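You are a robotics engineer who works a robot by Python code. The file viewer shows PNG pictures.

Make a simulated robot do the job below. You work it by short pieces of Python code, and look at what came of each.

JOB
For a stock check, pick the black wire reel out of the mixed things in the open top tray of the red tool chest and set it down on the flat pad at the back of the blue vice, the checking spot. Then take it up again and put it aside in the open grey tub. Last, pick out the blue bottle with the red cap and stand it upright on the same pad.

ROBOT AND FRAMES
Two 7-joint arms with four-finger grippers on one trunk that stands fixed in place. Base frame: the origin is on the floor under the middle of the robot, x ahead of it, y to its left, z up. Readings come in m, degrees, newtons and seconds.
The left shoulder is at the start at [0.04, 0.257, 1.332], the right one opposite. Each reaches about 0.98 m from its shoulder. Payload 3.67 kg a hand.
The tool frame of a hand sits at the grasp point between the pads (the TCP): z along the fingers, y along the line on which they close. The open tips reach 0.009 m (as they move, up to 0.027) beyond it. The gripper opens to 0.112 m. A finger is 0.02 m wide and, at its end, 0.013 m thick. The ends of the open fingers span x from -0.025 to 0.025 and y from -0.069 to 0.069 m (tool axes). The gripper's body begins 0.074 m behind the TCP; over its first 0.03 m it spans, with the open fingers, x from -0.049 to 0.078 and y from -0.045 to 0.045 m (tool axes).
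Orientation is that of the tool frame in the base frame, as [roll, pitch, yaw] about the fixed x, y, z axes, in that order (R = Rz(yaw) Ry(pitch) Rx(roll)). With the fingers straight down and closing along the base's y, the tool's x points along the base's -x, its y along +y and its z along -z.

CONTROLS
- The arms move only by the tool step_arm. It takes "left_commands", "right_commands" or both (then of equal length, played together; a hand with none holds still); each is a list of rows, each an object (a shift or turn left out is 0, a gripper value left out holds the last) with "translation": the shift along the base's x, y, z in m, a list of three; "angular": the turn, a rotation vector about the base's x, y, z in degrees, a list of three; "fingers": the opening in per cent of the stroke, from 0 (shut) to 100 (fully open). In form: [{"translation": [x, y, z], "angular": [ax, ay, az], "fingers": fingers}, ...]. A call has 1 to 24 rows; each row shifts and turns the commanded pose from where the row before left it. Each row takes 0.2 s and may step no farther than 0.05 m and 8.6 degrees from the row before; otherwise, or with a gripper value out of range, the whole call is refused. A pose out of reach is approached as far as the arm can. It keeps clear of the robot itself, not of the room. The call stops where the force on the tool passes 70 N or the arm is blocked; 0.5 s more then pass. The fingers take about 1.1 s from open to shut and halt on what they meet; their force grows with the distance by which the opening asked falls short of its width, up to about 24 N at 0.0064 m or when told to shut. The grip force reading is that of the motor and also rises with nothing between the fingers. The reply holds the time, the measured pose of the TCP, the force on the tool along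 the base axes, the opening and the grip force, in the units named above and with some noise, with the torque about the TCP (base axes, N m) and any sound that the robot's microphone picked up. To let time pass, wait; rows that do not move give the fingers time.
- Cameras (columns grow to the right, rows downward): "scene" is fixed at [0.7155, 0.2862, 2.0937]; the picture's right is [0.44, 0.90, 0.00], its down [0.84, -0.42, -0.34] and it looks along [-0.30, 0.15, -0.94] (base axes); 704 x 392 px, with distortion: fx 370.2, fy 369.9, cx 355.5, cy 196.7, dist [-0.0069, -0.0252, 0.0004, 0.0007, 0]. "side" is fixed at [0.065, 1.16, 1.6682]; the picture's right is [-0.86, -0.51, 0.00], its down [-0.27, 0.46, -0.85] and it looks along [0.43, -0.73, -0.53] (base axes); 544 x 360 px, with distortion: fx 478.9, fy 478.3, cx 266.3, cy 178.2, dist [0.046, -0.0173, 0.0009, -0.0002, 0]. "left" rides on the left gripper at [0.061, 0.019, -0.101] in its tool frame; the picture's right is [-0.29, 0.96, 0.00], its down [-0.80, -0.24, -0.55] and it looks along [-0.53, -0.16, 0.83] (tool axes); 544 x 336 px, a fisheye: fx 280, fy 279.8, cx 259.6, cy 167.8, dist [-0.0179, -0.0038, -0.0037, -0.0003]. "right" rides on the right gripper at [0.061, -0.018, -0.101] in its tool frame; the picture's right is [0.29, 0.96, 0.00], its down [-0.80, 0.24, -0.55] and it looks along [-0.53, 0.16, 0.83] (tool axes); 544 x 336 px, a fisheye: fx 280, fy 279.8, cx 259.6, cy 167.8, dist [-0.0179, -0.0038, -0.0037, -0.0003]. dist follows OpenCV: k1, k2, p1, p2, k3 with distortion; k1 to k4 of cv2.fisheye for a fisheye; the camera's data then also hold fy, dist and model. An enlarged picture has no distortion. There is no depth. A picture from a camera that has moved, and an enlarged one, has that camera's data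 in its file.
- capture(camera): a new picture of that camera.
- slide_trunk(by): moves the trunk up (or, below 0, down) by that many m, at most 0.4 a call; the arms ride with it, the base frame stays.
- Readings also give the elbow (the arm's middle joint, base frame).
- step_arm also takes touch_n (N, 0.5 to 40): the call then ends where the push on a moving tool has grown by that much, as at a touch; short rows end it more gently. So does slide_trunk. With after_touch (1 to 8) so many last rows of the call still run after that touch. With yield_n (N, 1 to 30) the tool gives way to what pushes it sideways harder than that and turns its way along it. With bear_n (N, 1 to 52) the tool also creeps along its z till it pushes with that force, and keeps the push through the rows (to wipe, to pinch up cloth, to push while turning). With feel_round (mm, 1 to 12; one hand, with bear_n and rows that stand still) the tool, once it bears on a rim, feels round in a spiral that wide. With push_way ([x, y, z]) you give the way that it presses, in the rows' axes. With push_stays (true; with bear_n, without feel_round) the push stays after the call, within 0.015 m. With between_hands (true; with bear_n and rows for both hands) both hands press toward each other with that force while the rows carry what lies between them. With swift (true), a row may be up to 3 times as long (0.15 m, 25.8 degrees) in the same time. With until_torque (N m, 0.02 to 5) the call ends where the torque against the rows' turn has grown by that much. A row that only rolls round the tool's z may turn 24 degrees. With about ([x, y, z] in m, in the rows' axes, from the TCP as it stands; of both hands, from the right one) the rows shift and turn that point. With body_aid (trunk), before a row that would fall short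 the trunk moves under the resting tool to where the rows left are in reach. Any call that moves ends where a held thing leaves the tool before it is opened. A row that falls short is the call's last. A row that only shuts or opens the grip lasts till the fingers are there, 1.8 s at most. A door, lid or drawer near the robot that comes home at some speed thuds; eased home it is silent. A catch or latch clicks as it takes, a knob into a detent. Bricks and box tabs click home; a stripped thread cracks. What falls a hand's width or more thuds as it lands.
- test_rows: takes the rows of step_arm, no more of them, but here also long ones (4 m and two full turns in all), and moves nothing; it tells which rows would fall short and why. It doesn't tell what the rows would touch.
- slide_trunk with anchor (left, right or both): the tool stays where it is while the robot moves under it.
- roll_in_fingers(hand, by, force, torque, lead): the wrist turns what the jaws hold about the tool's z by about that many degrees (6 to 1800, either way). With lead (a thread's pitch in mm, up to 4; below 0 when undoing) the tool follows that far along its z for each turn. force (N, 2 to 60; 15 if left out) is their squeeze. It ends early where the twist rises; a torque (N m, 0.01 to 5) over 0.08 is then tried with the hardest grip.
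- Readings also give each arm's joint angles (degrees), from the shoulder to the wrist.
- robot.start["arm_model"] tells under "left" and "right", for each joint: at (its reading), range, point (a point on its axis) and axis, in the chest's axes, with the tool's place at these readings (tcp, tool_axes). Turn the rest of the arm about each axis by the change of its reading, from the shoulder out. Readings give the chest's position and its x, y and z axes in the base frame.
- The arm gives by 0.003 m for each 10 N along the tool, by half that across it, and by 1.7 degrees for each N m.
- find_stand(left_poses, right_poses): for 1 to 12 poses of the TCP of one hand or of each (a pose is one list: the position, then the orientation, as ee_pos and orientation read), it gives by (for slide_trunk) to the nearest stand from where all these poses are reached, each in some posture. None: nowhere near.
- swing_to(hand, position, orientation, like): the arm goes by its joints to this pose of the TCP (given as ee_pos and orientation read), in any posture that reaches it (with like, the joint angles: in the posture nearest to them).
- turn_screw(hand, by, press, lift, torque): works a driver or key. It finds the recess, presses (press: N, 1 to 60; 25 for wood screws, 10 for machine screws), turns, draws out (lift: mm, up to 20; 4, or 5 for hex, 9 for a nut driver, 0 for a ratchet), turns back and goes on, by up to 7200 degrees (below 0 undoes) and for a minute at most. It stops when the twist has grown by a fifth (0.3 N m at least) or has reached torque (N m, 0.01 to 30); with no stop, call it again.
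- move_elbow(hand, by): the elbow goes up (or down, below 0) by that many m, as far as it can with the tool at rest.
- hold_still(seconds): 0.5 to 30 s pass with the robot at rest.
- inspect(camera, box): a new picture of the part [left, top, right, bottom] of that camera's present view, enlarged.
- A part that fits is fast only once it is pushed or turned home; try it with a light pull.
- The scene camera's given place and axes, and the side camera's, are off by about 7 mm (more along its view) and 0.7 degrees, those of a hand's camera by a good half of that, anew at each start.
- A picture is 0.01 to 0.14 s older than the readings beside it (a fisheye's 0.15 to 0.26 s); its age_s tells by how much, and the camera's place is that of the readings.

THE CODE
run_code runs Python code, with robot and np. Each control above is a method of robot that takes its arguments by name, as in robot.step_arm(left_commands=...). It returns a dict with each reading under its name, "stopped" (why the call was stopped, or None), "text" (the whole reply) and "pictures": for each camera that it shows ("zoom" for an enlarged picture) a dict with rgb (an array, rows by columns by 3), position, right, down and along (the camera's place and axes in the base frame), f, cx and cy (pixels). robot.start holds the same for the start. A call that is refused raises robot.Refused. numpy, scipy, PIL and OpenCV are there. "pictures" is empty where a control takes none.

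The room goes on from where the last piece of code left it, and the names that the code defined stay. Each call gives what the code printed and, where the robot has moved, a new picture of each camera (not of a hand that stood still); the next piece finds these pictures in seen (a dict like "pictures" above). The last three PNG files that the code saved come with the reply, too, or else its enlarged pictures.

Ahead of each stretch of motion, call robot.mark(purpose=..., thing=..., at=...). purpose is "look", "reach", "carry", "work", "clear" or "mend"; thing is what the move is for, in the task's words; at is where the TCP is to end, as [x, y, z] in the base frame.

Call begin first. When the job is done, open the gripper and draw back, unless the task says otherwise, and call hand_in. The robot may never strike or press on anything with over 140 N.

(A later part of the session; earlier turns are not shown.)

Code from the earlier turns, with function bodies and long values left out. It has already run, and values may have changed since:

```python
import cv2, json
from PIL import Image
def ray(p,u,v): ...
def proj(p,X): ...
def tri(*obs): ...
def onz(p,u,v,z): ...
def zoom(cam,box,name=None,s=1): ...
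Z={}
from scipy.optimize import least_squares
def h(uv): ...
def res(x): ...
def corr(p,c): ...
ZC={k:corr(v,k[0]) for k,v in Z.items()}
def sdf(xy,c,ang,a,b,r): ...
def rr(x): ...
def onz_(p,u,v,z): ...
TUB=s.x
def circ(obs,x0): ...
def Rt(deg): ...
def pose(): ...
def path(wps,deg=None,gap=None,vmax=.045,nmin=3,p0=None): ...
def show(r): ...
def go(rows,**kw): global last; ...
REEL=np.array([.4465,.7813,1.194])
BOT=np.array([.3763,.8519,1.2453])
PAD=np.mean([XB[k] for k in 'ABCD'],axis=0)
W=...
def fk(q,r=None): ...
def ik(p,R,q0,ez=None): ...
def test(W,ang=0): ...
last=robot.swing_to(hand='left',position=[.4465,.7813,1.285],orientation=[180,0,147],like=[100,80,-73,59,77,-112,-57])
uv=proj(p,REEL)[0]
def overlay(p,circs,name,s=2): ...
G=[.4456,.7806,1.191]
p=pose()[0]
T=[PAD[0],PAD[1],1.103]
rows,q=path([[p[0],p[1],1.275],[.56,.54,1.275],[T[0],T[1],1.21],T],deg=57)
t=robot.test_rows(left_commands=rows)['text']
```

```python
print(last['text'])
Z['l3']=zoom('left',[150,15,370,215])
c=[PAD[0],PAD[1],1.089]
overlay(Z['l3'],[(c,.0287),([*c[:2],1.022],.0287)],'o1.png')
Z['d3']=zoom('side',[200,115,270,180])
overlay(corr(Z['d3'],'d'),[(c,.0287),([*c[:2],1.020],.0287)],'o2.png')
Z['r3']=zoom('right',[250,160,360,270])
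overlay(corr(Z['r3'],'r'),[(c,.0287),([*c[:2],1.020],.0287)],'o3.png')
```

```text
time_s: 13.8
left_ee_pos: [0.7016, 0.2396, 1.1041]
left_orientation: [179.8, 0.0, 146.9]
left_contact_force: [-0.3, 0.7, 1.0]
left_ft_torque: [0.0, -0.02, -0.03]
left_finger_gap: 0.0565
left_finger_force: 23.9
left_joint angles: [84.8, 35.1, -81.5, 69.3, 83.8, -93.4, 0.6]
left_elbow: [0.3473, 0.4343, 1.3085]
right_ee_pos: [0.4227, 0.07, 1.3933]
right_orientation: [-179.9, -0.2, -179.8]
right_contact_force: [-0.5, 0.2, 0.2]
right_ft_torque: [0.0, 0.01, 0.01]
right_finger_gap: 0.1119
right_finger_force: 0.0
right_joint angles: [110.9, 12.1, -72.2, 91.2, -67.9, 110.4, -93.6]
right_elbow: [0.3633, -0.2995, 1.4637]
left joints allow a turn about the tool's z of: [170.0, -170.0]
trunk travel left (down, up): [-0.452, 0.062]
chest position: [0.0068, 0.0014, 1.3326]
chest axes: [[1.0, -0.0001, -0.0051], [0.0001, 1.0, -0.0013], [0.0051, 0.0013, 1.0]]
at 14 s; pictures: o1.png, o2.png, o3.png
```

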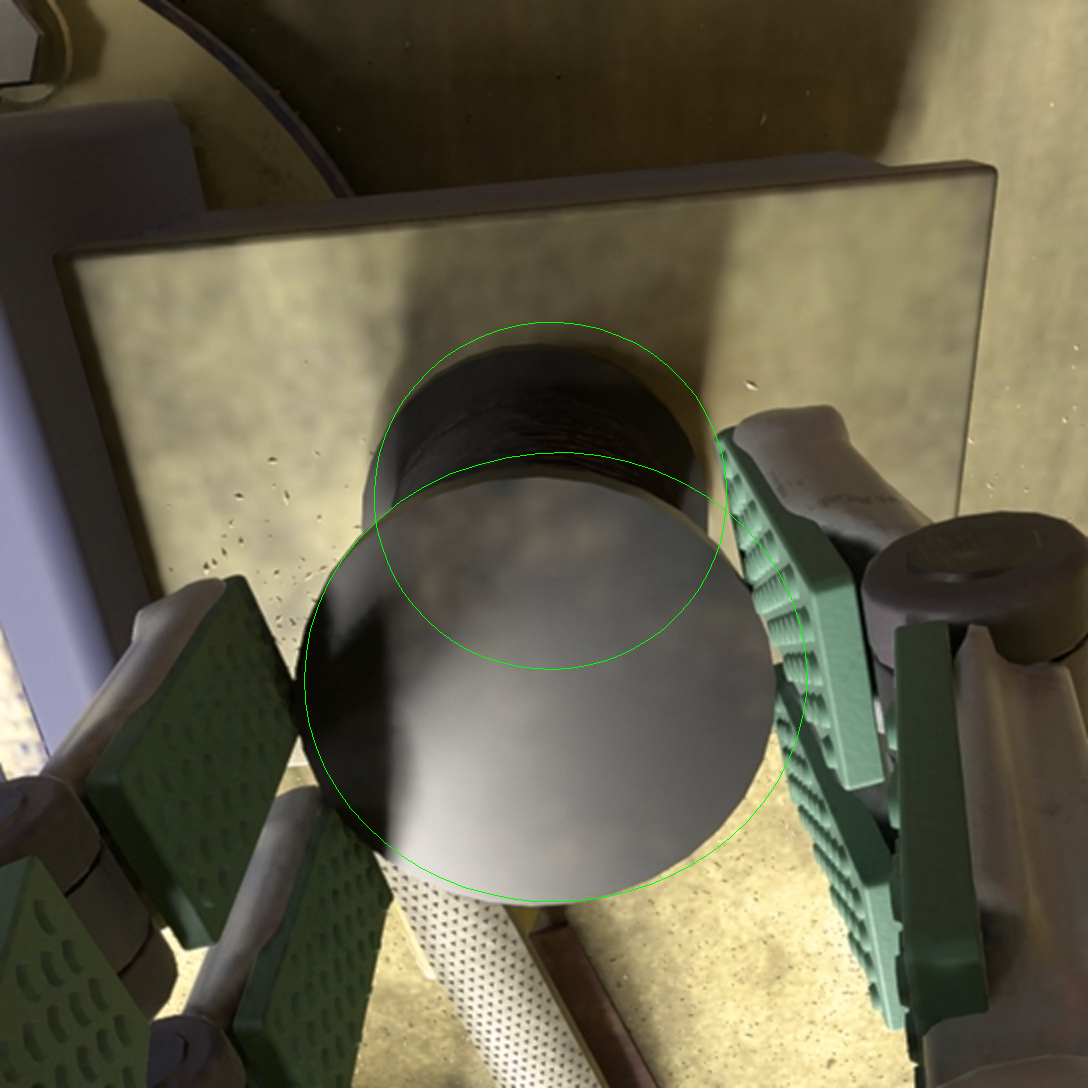

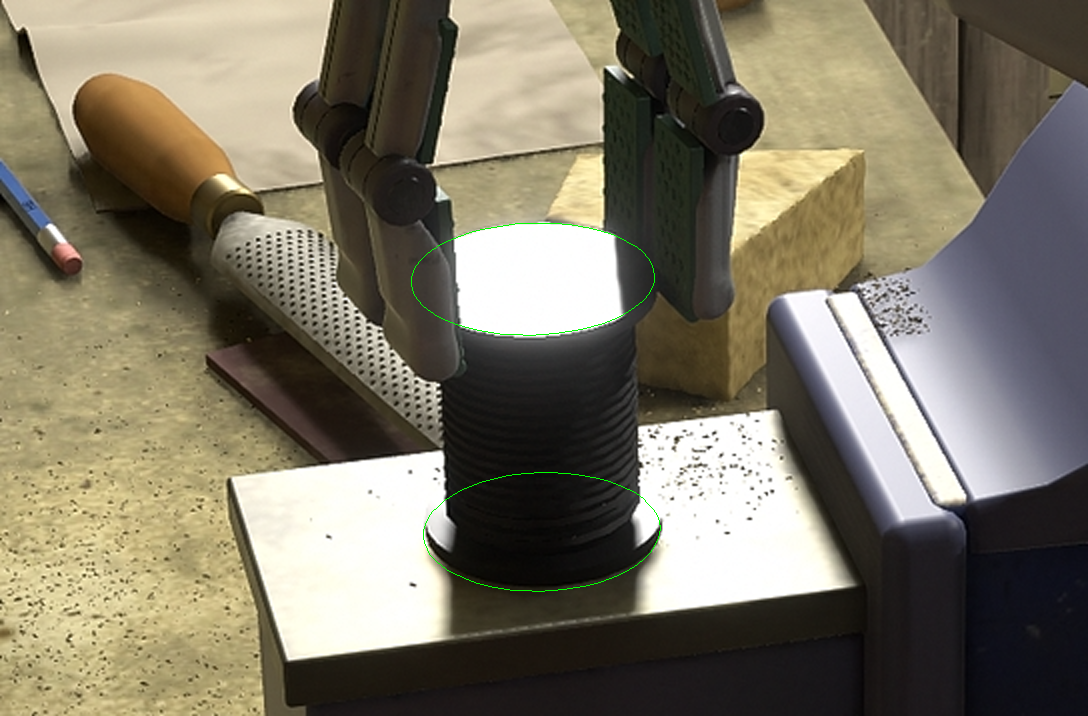

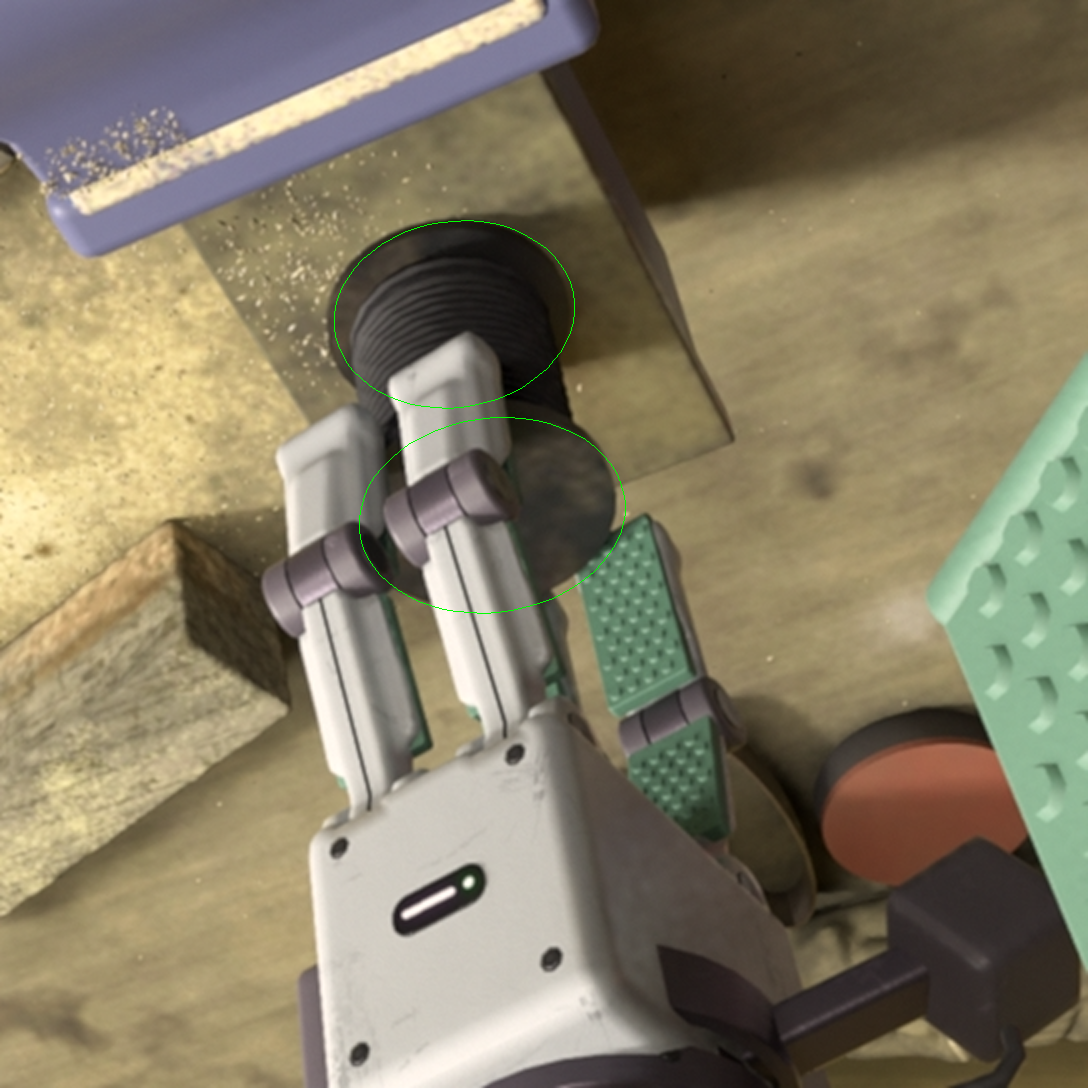

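```python
robot.mark(purpose='carry',thing='black wire reel',at=[.7016,.2396,1.102])
go([dict(translation=[0,0,-.001])]*5+[dict()]*2,touch_n=2)
print(last['text'][:700])
```

```text
{'stopped': "stopped in row 2 (left hand): the force on the tool changed by as much as was asked; the commanded pose now lies on the row's line, as far along as the tool got", 'time_s': 14.8, 'left_ee_pos': [0.7014, 0.2392, 1.1041], 'left_orientation': [179.7, -0.1, 146.9], 'left_contact_force': [-0.1, -0.4, -2.1], 'left_ft_torque': [-0.01, 0.0, 0.02], 'left_finger_gap': 0.0565, 'left_finger_force': 24.2, 'left_joint angles': [84.8, 35.1, -81.5, 69.5, 83.7, -93.6, 0.7], 'left_elbow': [0.3473, 0.4343, 1.3085], "left joints allow a turn about the tool's z of": [170.0, -170.0], 'chest position': [0.0075, 0.0024, 1.3295]}
time_s: 14.8
left_ee_pos: [0.7014, 0.2392, 1.1041]
left_orientation: [179.7, -0.1, 146.9]
left_contact_force: [-0.1, -0.4, -2.1]
left_ft_torque: [-0.01, 0.0, 0.02]
left_finger_gap: 0.0565
left_finger_force: 24.2
left_joint angles: [84.8, 35.1, -81.5, 69.5, 83.7, -93.6, 0.7]
left_elbow: [0.3473, 0.4343, 1.3085]
right_ee_pos: [0.4235, 0.0702, 1.3929]
right_orientation: [-179.9, -0.2, -179.9]
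right_contact_force: [0.1, -1.2, 0.4]
right_ft_torque: [0.01, -0.03, 0.0]
right_finger_gap: 0.1119
right_finger_force: 0.1
right_joint angles: [110.9, 12.0, -72.2, 91.2, -67.9, 110.4, -93.6]
right_elbow: [0.3633, -0.2995, 1.4637]
left joints allow a turn about the tool's z of: [170.0, -170.0]
trunk travel
at 15 s; pictures: scene, side
```

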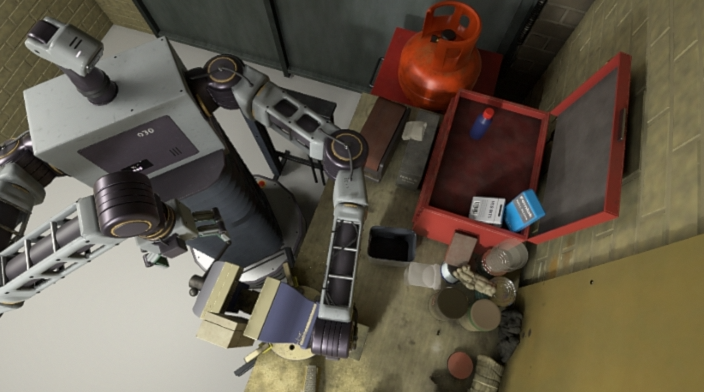

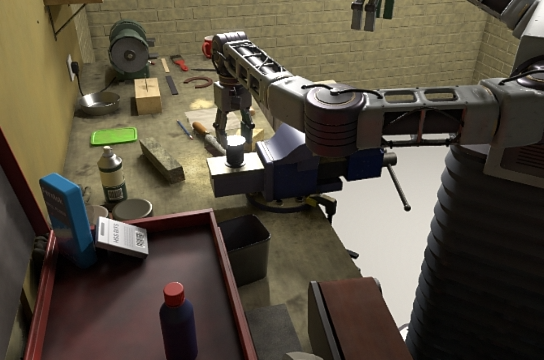

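```python
last=robot.hold_still(seconds=.5);show(last)
Z['d3']=zoom('side',[205,135,265,175])
overlay(corr(Z['d3'],'d'),[],'o2.png')
Z['l3']=zoom('left',[150,15,370,215])
overlay(Z['l3'],[(c,.0287),([*c[:2],1.022],.0287)],'o1.png')
```

```text
{'stopped': None, 'time_s': 15.3, 'left_ee_pos': [0.7014, 0.2397, 1.1041], 'left_orientation': [179.8, -0.1, 146.9], 'left_contact_force': [-0.2, -0.3, -1.4], 'left_mean force': [0.03, 0.14, -1.42], 'left_ft_torque': [-0.09, 0.02, -0.01], 'left_finger_gap': 0.0565, 'left_finger_force': 23.9, 'left_joint angles': [84.8, 35.2, -81.4, 69.4, 83.7, -93.5, 0.6], 'left_elbow': [0.3473, 0.4343, 1.3085], 'chest position': [0.0071, 0.0023, 1.3295]}
at 15 s; pictures: scene, side, o2.png, o1.png
```

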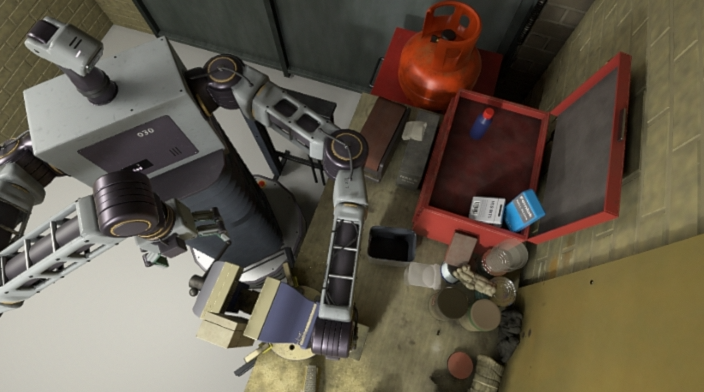

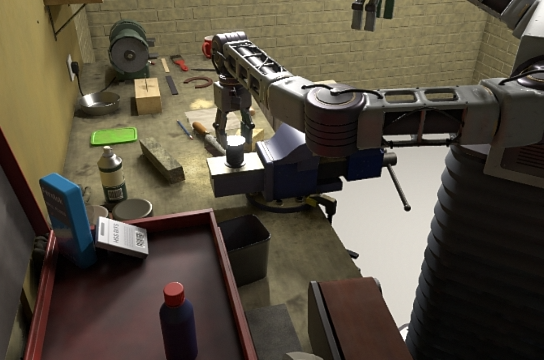

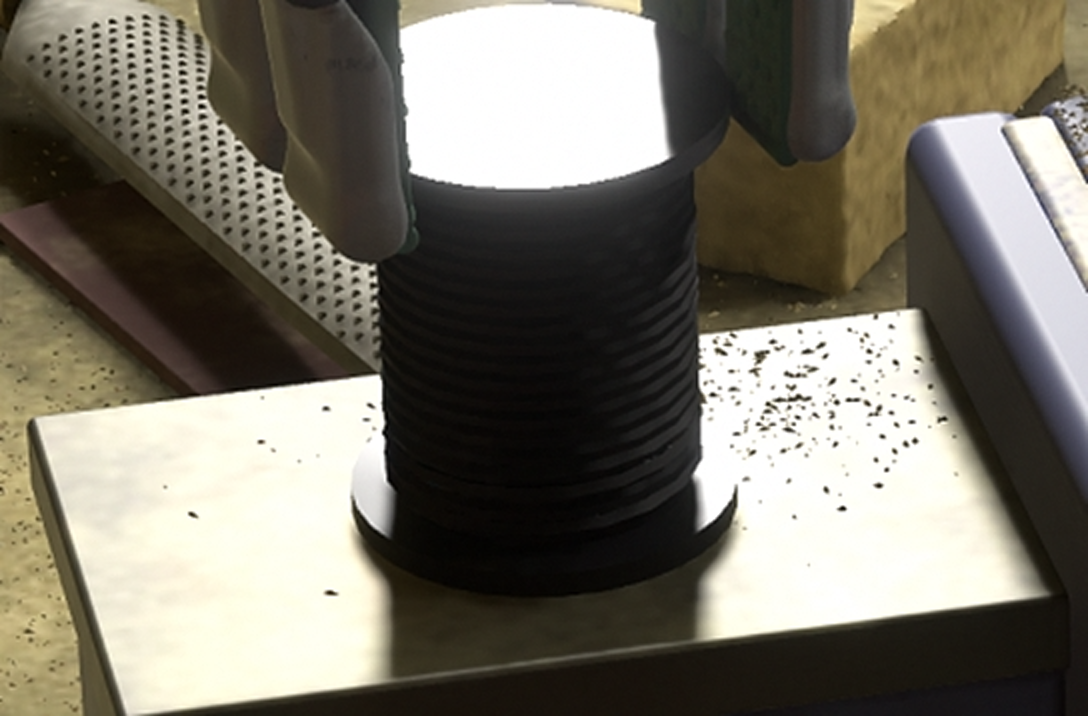

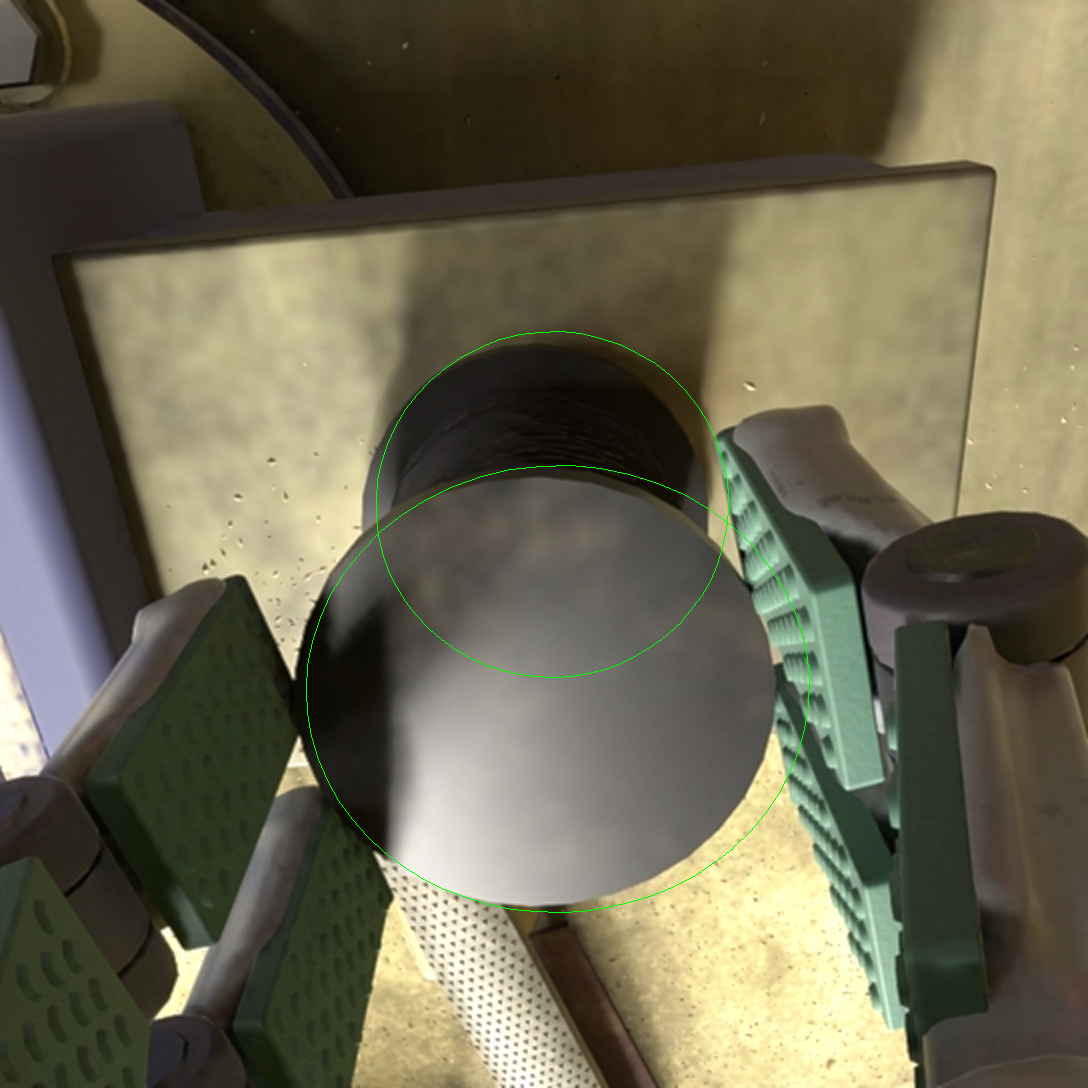

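```python
robot.mark(purpose='clear',thing='black wire reel',at=[.7014,.2397,1.135])
go([dict(translation=[0,0,-.001]),dict(fingers=.080/.112*100),dict(translation=[0,0,.008]),dict(translation=[0,0,.016]),dict(translation=[0,0,.008])]+[dict()]*4)
Z['l4']=zoom('left',[150,5,370,205])
overlay(Z['l4'],[([.7014,.2397,1.087],.0287)],'o1.png')
Z['d4']=zoom('side',[190,90,280,180])
overlay(corr(Z['d4'],'d'),[],'o2.png')
Z['lf']=zoom('left',[310,60,470,220],'o3.png',2)
```

```text
{'stopped': None, 'time_s': 17.5, 'left_ee_pos': [0.7014, 0.2389, 1.1376], 'left_orientation': [-179.9, -0.2, 147.4], 'left_contact_force': [1.0, -0.3, -0.1], 'left_mean force': [0.31, -0.27, 0.19], 'left_ft_torque': [0.01, 0.0, -0.01], 'left_finger_gap': 0.0797, 'left_finger_force': 0.1, 'left_joint angles': [86.8, 34.8, -80.0, 68.9, 84.3, -96.5, 1.0], 'left_elbow': [0.3507, 0.4315, 1.3198], "left joints allow a turn about the tool's z of": [170.0, -170.0], 'chest position': [0.007, 0.0023, 1.3295]}
at 17 s; pictures: scene, left, side, o1.png, o2.png, o3.png
```

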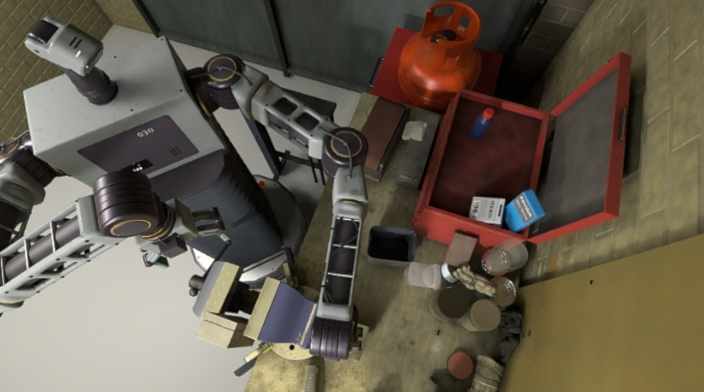

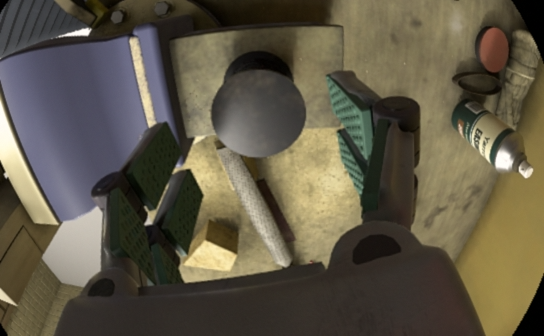

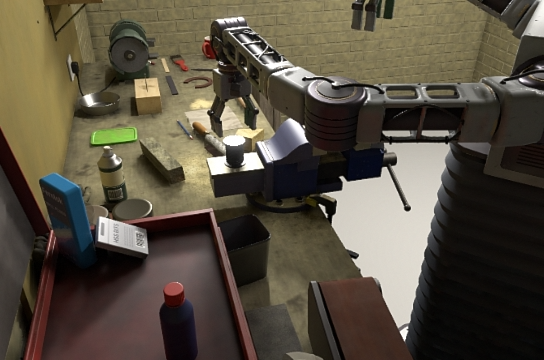

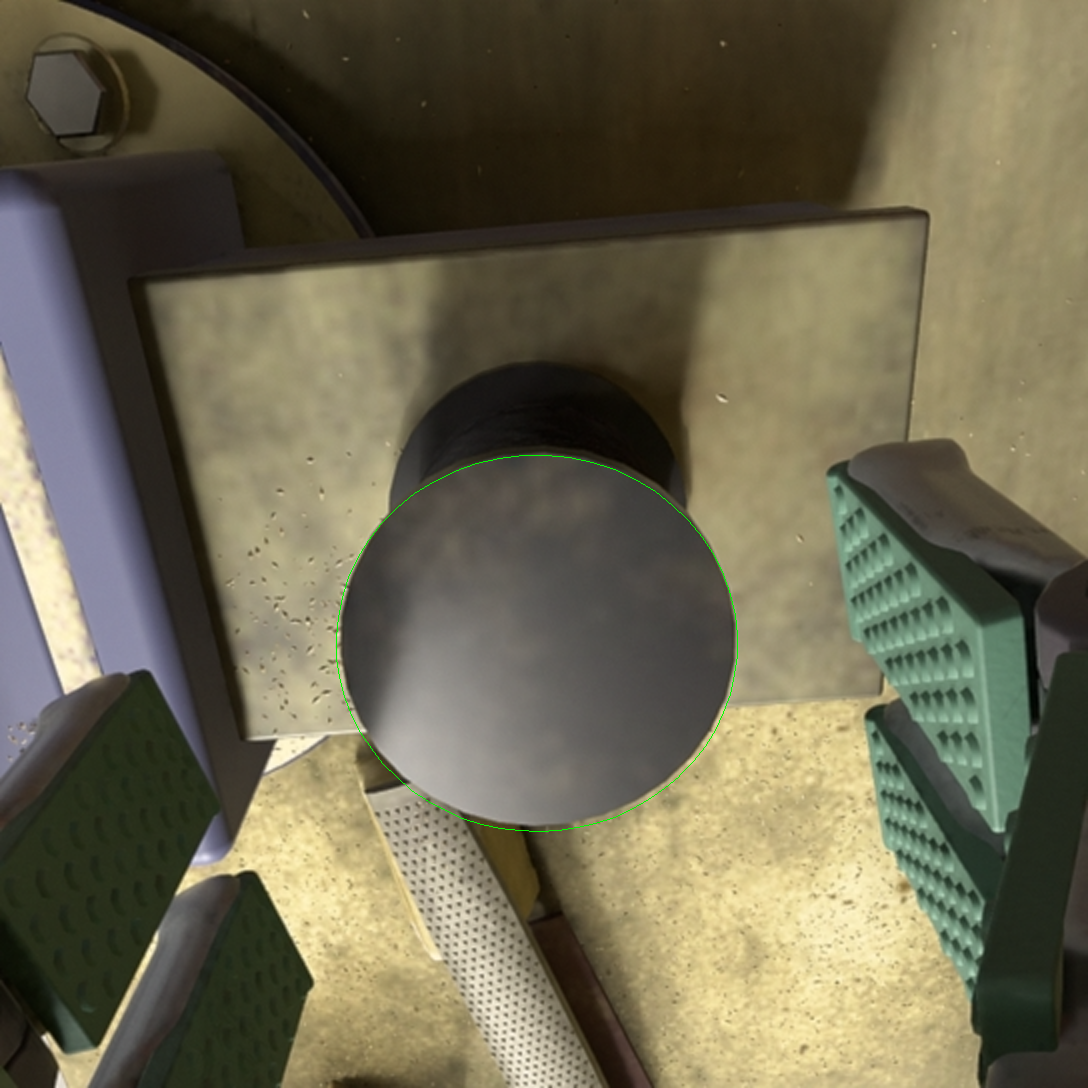

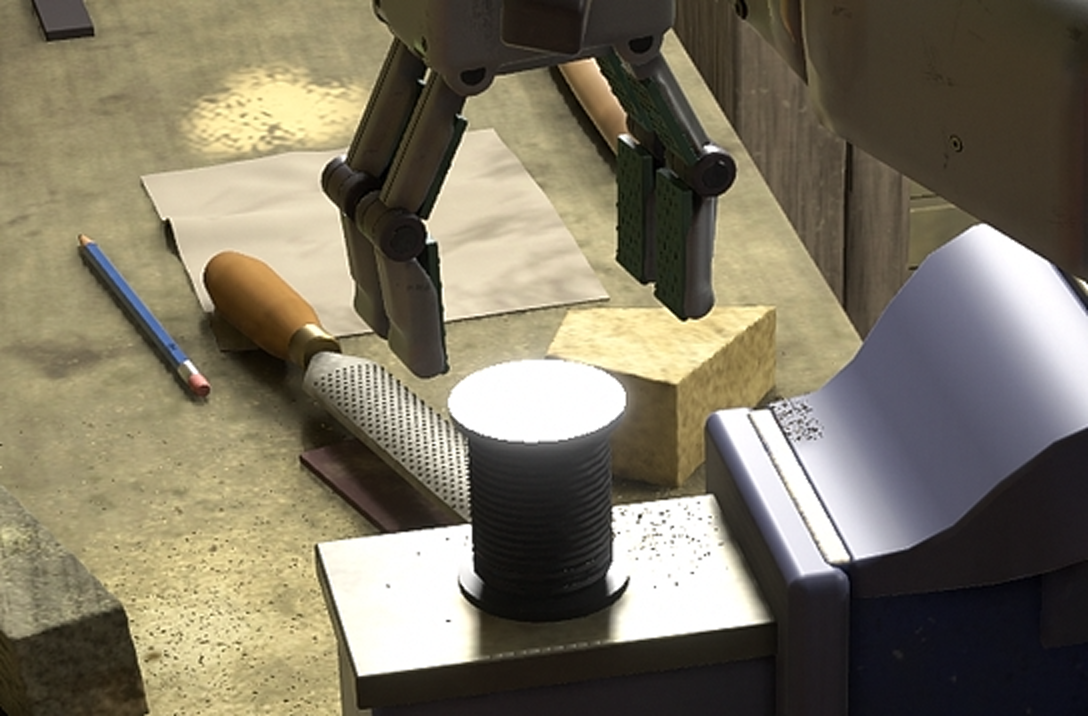

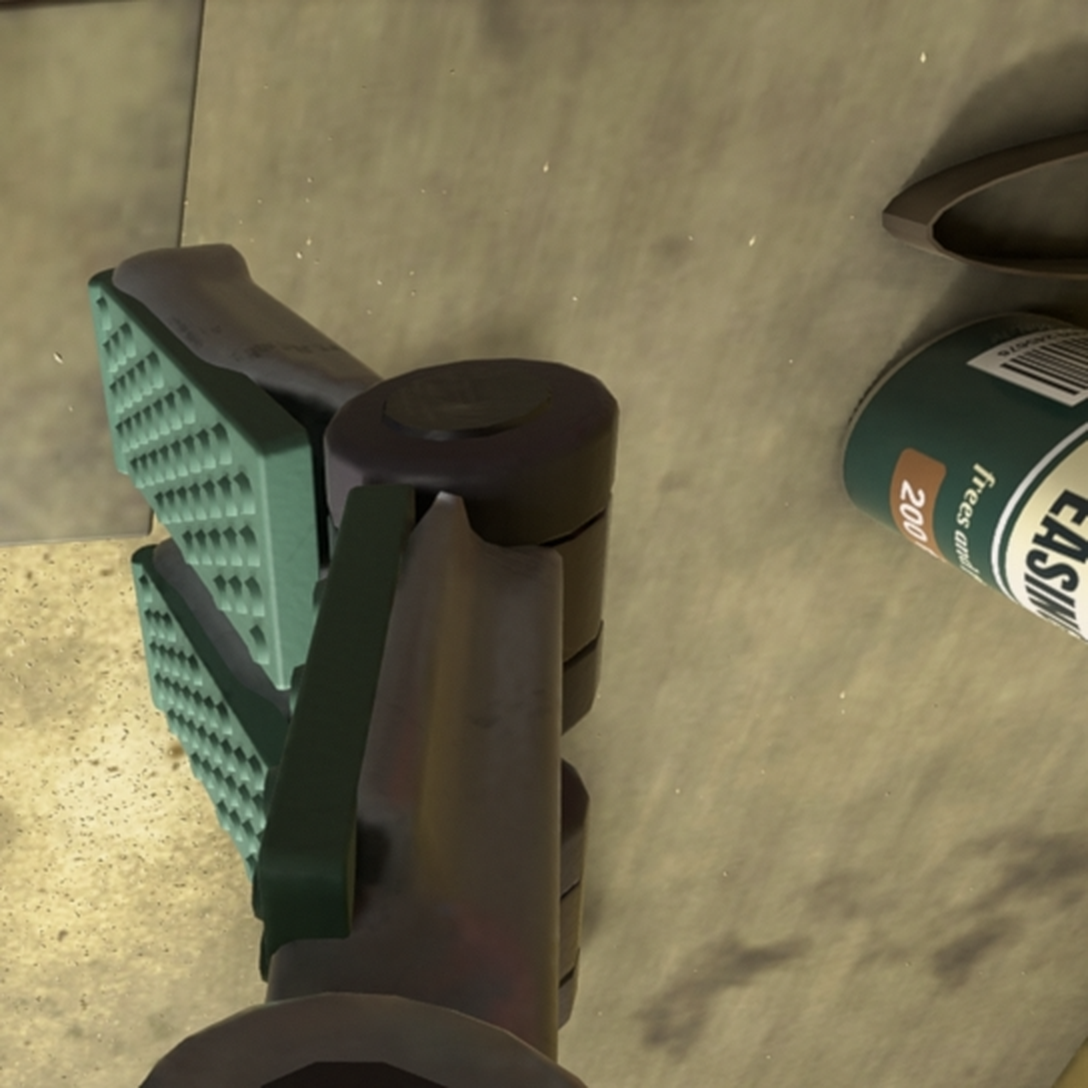

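```python
def toolpic(p):
    q=dict(p);q.update(position=np.array([.061,.019,-.101]),right=np.array([-.288,.9577,0]),down=np.array([-.797,-.24,-.554]),along=np.array([-.531,-.16,.8323]));return q
def onx(p,uv,x):
    o,d=ray(toolpic(p),*h(uv));return (o+d*(x-o[0])/d[0]).round(4)
print('gap80',[onx(Z['lf'],uv,.025) for uv in[(90,280),(265,455),(352,490),(275,875)]],onx(Z['lf'],(280,688),.005),onx(Z['lf'],(468,396),.026),onx(Z['lf'],(618,410),.025),onx(Z['lf'],(325,440),.025))
print('gap56',[onx(Z['l3'],uv,.025) for uv in[(717,435),(822,583),(897,628),(917,965)]],onx(Z['l3'],(845,786),.005))
print('gap56 other',[onx(Z['l3'],uv,.025) for uv in[(242,577),(118,775)]],onx(Z['l3'],(213,942),.005))
ZC['d4']=corr(Z['d4'],'d')
o1,d1=ray(ZC['d4'],*h((470,500)));o2,d2=ray(ZC['d4'],*h((611,500)))
print('winding dia',np.linalg.norm(d1-d2)*np.linalg.norm(np.array([.7014,.2397,1.05])-o1))
```

```text
gap80 [array([0.025 , 0.0374, 0.0128]), array([ 0.025 ,  0.0391, -0.0286]), array([ 0.025 ,  0.0416, -0.0355]), array([ 0.025 ,  0.0284, -0.0634])] [ 0.005   0.0399 -0.0244] [ 0.026   0.05   -0.0301] [ 0.025   0.0558 -0.0344] [ 0.025   0.0425 -0.0288]
gap56 [array([0.025 , 0.0266, 0.017 ]), array([ 0.025 ,  0.029 , -0.0234]), array([ 0.025 ,  0.0319, -0.0329]), array([ 0.025 ,  0.025 , -0.0632])] [ 0.005   0.0284 -0.0198]
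gap56 other [array([ 0.025 , -0.0256,  0.0169]), array([ 0.025 , -0.0268, -0.0233])] [ 0.005  -0.0291 -0.02  ]
winding dia 0.04679899095072175
at 17 s; pictures: none, as the robot has not moved
```

```python
G=[.7014,.2397,1.056]
robot.mark(purpose='reach',thing='black wire reel',at=G)
rows,q=path([G],deg=57,gap=.074,vmax=.022)
go(rows)
if np.linalg.norm(pose()[0]-G)<.003:
    go([dict(fingers=0)])
Z['d5']=zoom('side',[195,110,275,180],'o2.png',2)
Z['l5']=zoom('left',[120,50,400,290],'o1.png',2)
```

```text
{'stopped': None, 'time_s': 19.1, 'left_ee_pos': [0.7042, 0.2405, 1.0535], 'left_orientation': [179.6, 0.3, 146.9], 'left_contact_force': [0.2, -0.4, 0.1], 'left_ft_torque': [0.03, -0.02, -0.01], 'left_finger_gap': 0.0734, 'left_finger_force': 0.0, 'left_joint angles': [81.1, 34.7, -82.7, 68.4, 81.8, -88.9, 0.1], 'left_elbow': [0.341, 0.43, 1.2895], "left joints allow a turn about the tool's z of": [170.0, -170.0], 'chest position': [0.0071, 0.0023, 1.33]}
at 19 s; pictures: scene, left, side, o2.png, o1.png
```

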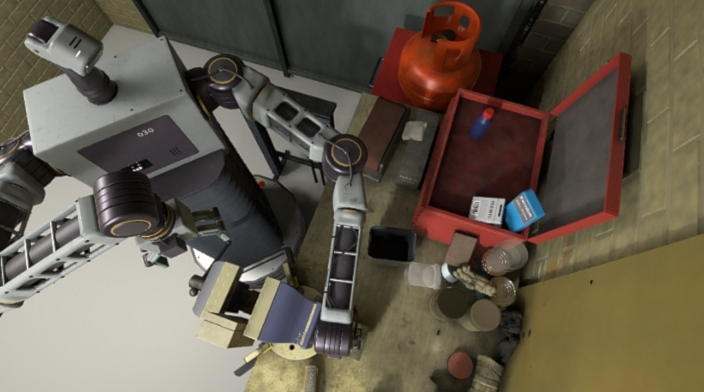

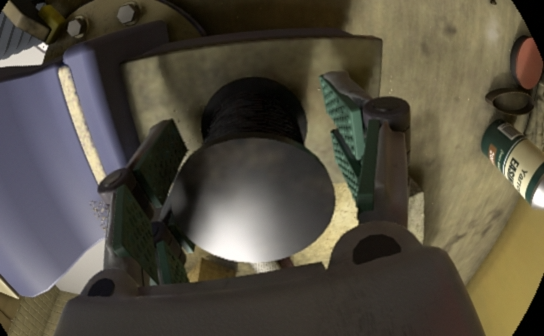

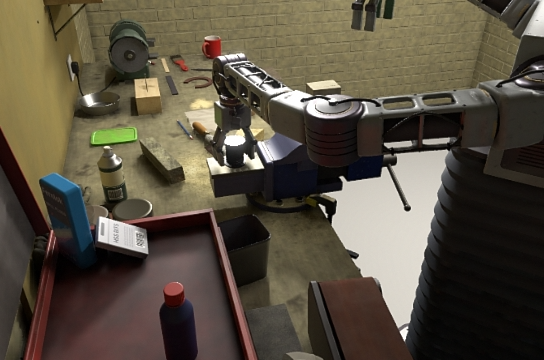

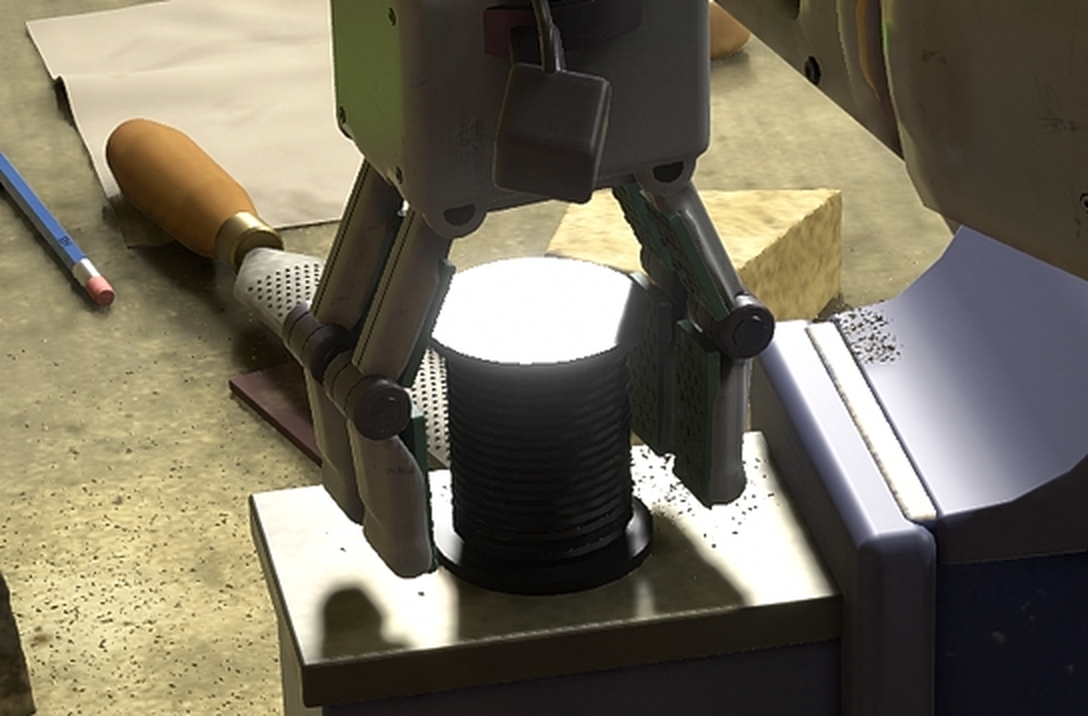

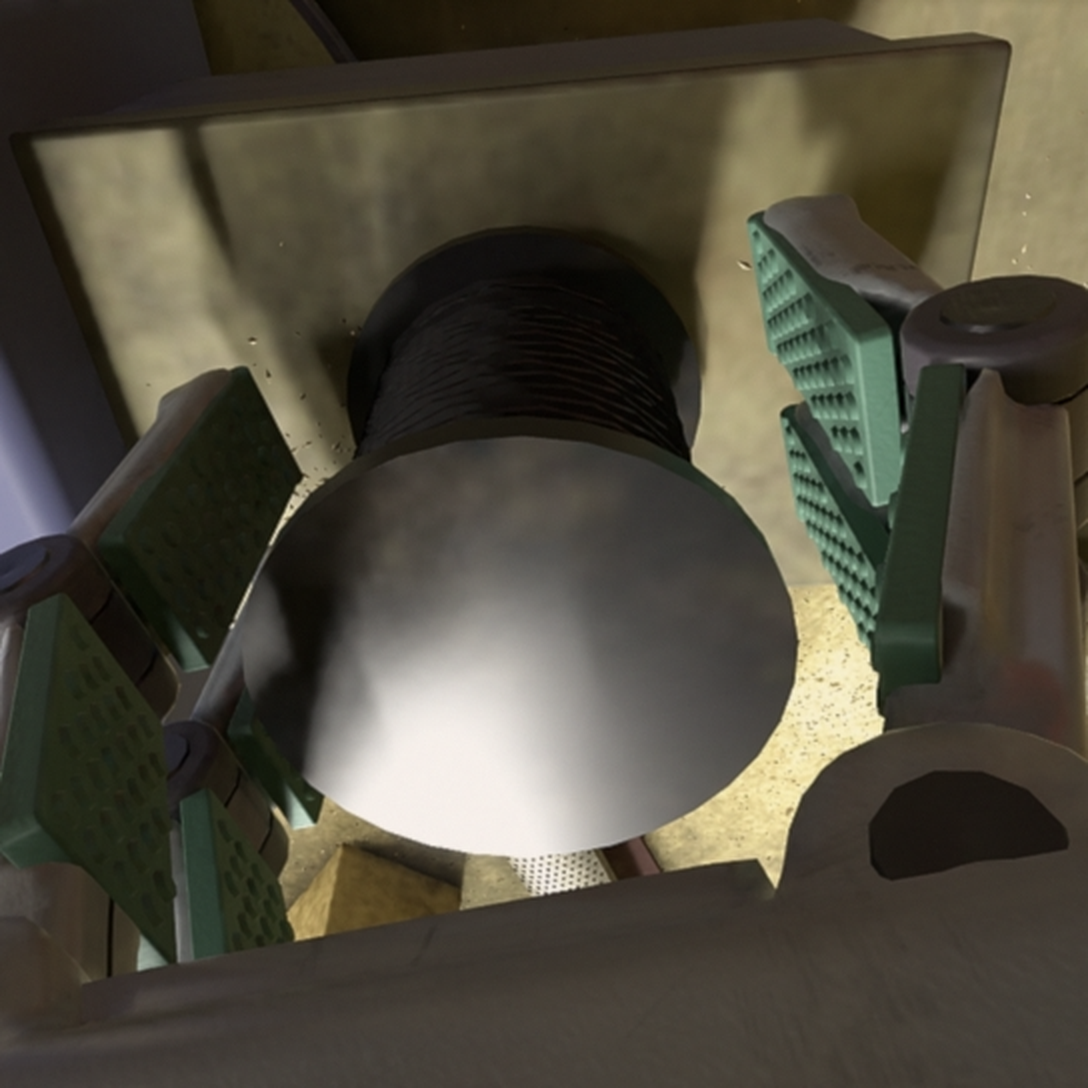

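```python
r=robot.capture(camera='left');print({k:r[k] for k in r if k not in('pictures','text')})
def fitcirc_tool(p,pts,r=.0287,x0=(0,0,-.03)):
    tp=toolpic(p)
    f=lambda x:[np.linalg.norm(onz_(tp,*h(uv),x[2])[:2]-x[:2])-r for uv in pts]
    s=least_squares(f,x0);return s.x.round(4),np.std(s.fun).round(4)
print(fitcirc_tool(Z['l5'],[(520,436),(400,456),(300,522),(243,660),(290,770),(400,835),(520,854),(650,833),(750,762),(797,640),(765,545),(660,463)]))
print(fitcirc_tool(Z['l3'],[(540,477),(294,690),(778,690),(530,906),(380,850),(700,840),(680,515)],x0=(0,0,.02)))
print(onx(Z['l5'],(858,340),.025),onx(Z['l5'],(922,368),.025))
```

```text
{'stopped': None, 'taken': ''}
(array([-0.0012, -0.0022, -0.0302]), np.float64(0.0003))
(array([-0.0022, -0.0009,  0.0211]), np.float64(0.0004))
[ 0.025   0.0364 -0.0268] [ 0.025   0.0391 -0.0346]
at 19 s; pictures: none, as the robot has not moved
```

```python
go([dict(translation=[-.0007,-.001,.002],fingers=50),dict(fingers=0)])
Z['d5']=zoom('side',[195,110,275,180],'o2.png',2)
Z['l6']=zoom('left',[120,50,400,290],'o1.png',2)
```

```text
{'stopped': None, 'time_s': 20.1, 'left_ee_pos': [0.7044, 0.2404, 1.0549], 'left_orientation': [179.6, 0.3, 146.9], 'left_contact_force': [0.5, 1.1, -0.5], 'left_ft_torque': [0.09, -0.02, 0.01], 'left_finger_gap': 0.0451, 'left_finger_force': 23.4, 'left_joint angles': [81.2, 34.8, -82.6, 68.7, 81.8, -89.1, 0.3], 'left_elbow': [0.3449, 0.4335, 1.2885], "left joints allow a turn about the tool's z of": [170.0, -170.0], 'chest position': [0.0072, 0.0024, 1.33]}
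at 20 s; pictures: scene, left, side, o2.png, o1.png
```

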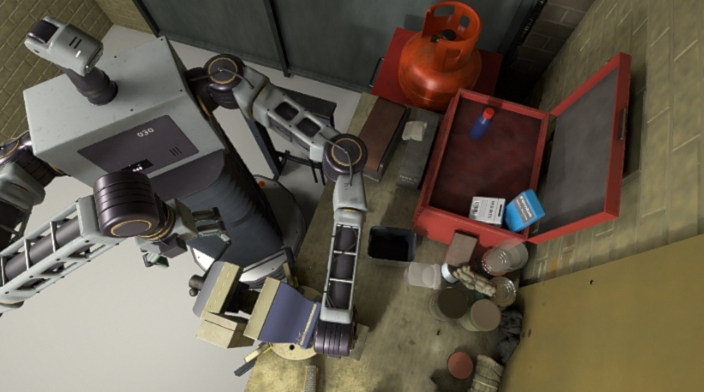

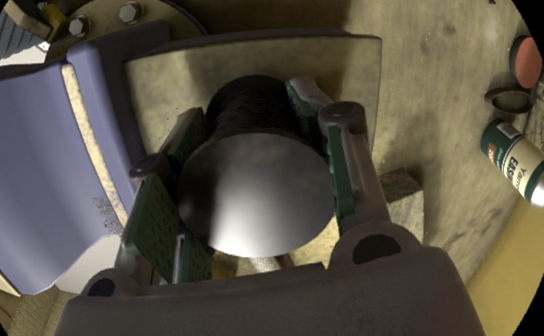

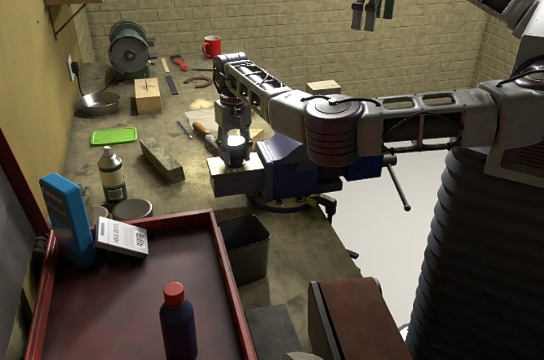

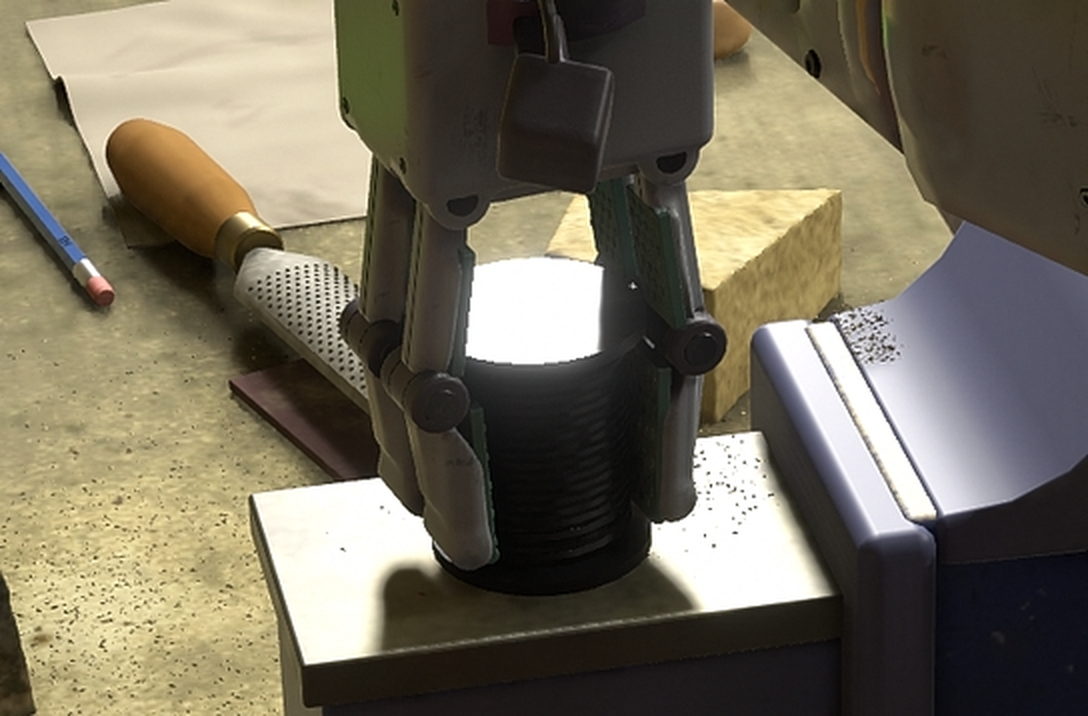

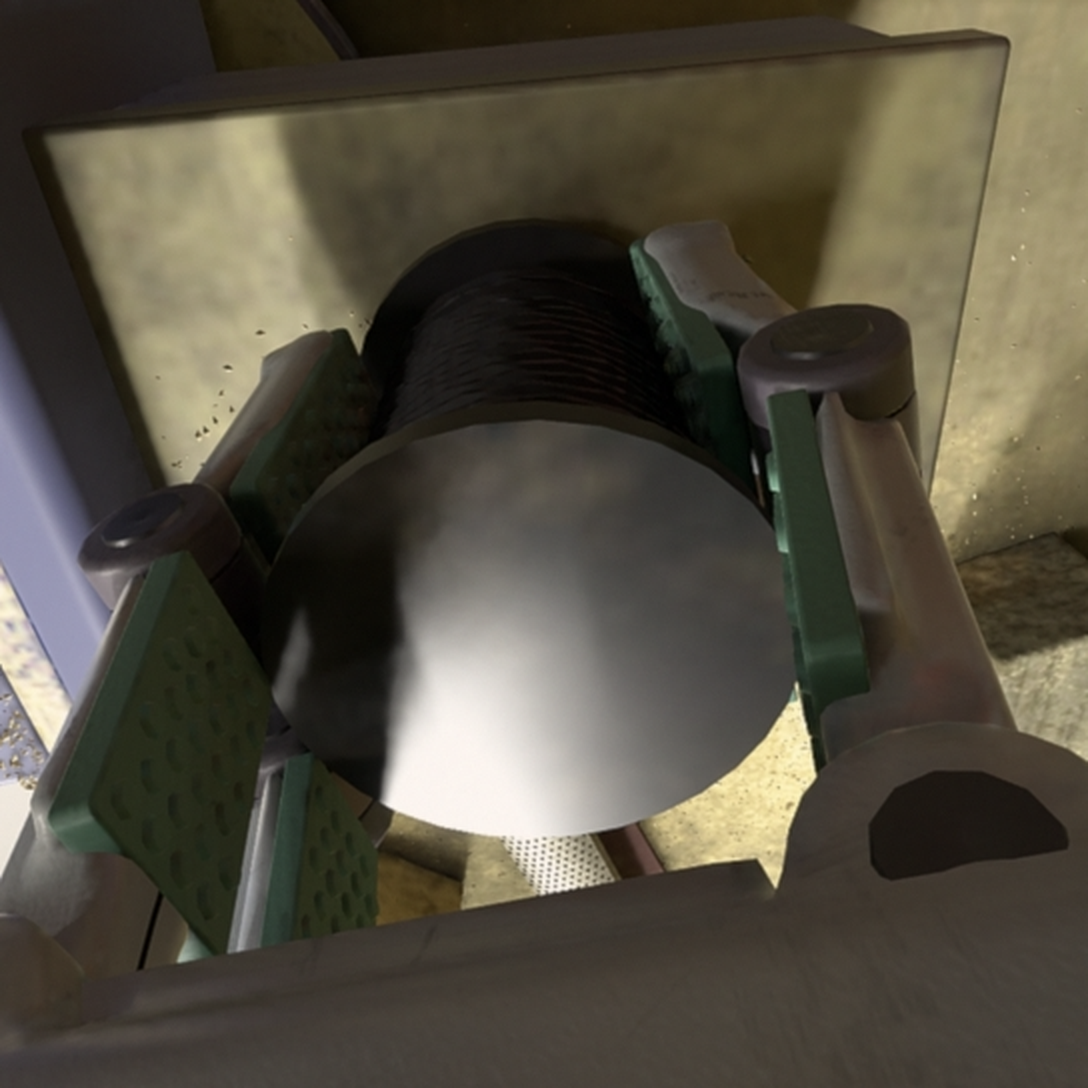

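```python
p=pose()[0]
T=[TUB[0],TUB[1],1.075]
rows,q=path([[p[0],p[1],1.135],[T[0],T[1],1.145],T],deg=57,vmax=.036)
t=robot.test_rows(left_commands=rows)['text'];print(len(rows),t)
if t.startswith('every row'):
    robot.mark(purpose='carry',thing='black wire reel',at=[TUB[0],TUB[1],.941])
    go(rows+[dict()])
    Z['d7']=zoom('side',[190,150,310,300],'o2.png',2)
    Z['l7']=zoom('left',[110,0,410,270])
    def tubline(z,a=TUB[4],b=TUB[5],r=TUB[6],c=TUB[:2]):
        pts=[]
        for sx,sy,t0 in[(1,1,0),(-1,1,90),(-1,-1,180),(1,-1,270)]:
            for th in np.radians(np.linspace(t0,t0+90,6)): pts.append([sx*(a-r)+r*np.cos(th),sy*(b-r)+r*np.sin(th)])
        ca,sa=np.cos(TUB[3]),np.sin(TUB[3]);pts=np.array(pts)@np.array([[ca,sa],[-sa,ca]])+c
        return np.c_[pts,np.full(len(pts),z)]
    im=cv2.resize(Z['l7']['rgb'],None,fx=2,fy=2).copy()
    cv2.polylines(im,[(proj(Z['l7'],tubline(TUB[2]))*2).astype(np.int32)],True,(0,255,0),1);Image.fromarray(im).save('o1.png')
    Z['r7']=zoom('right',[370,70,510,210],'o3.png',2)
```

```text
13 every row is in reach
{'stopped': None, 'time_s': 23.1, 'left_ee_pos': [0.5387, 0.4886, 1.0766], 'left_orientation': [-179.8, 0.1, 146.7], 'left_contact_force': [-0.4, -0.6, -2.2], 'left_ft_torque': [0.0, -0.02, 0.0], 'left_finger_gap': 0.0448, 'left_finger_force': 23.3, 'left_joint angles': [77.7, 77.4, -79.4, 97.6, 87.2, -88.7, -13.2], 'left_elbow': [0.145, 0.5949, 1.3101], "left joints allow a turn about the tool's z of": [150.0, -180.0], 'chest position': [0.0056, 0.0033, 1.3284]}
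at 23 s; pictures: scene, left, side, o2.png, o1.png, o3.png
```

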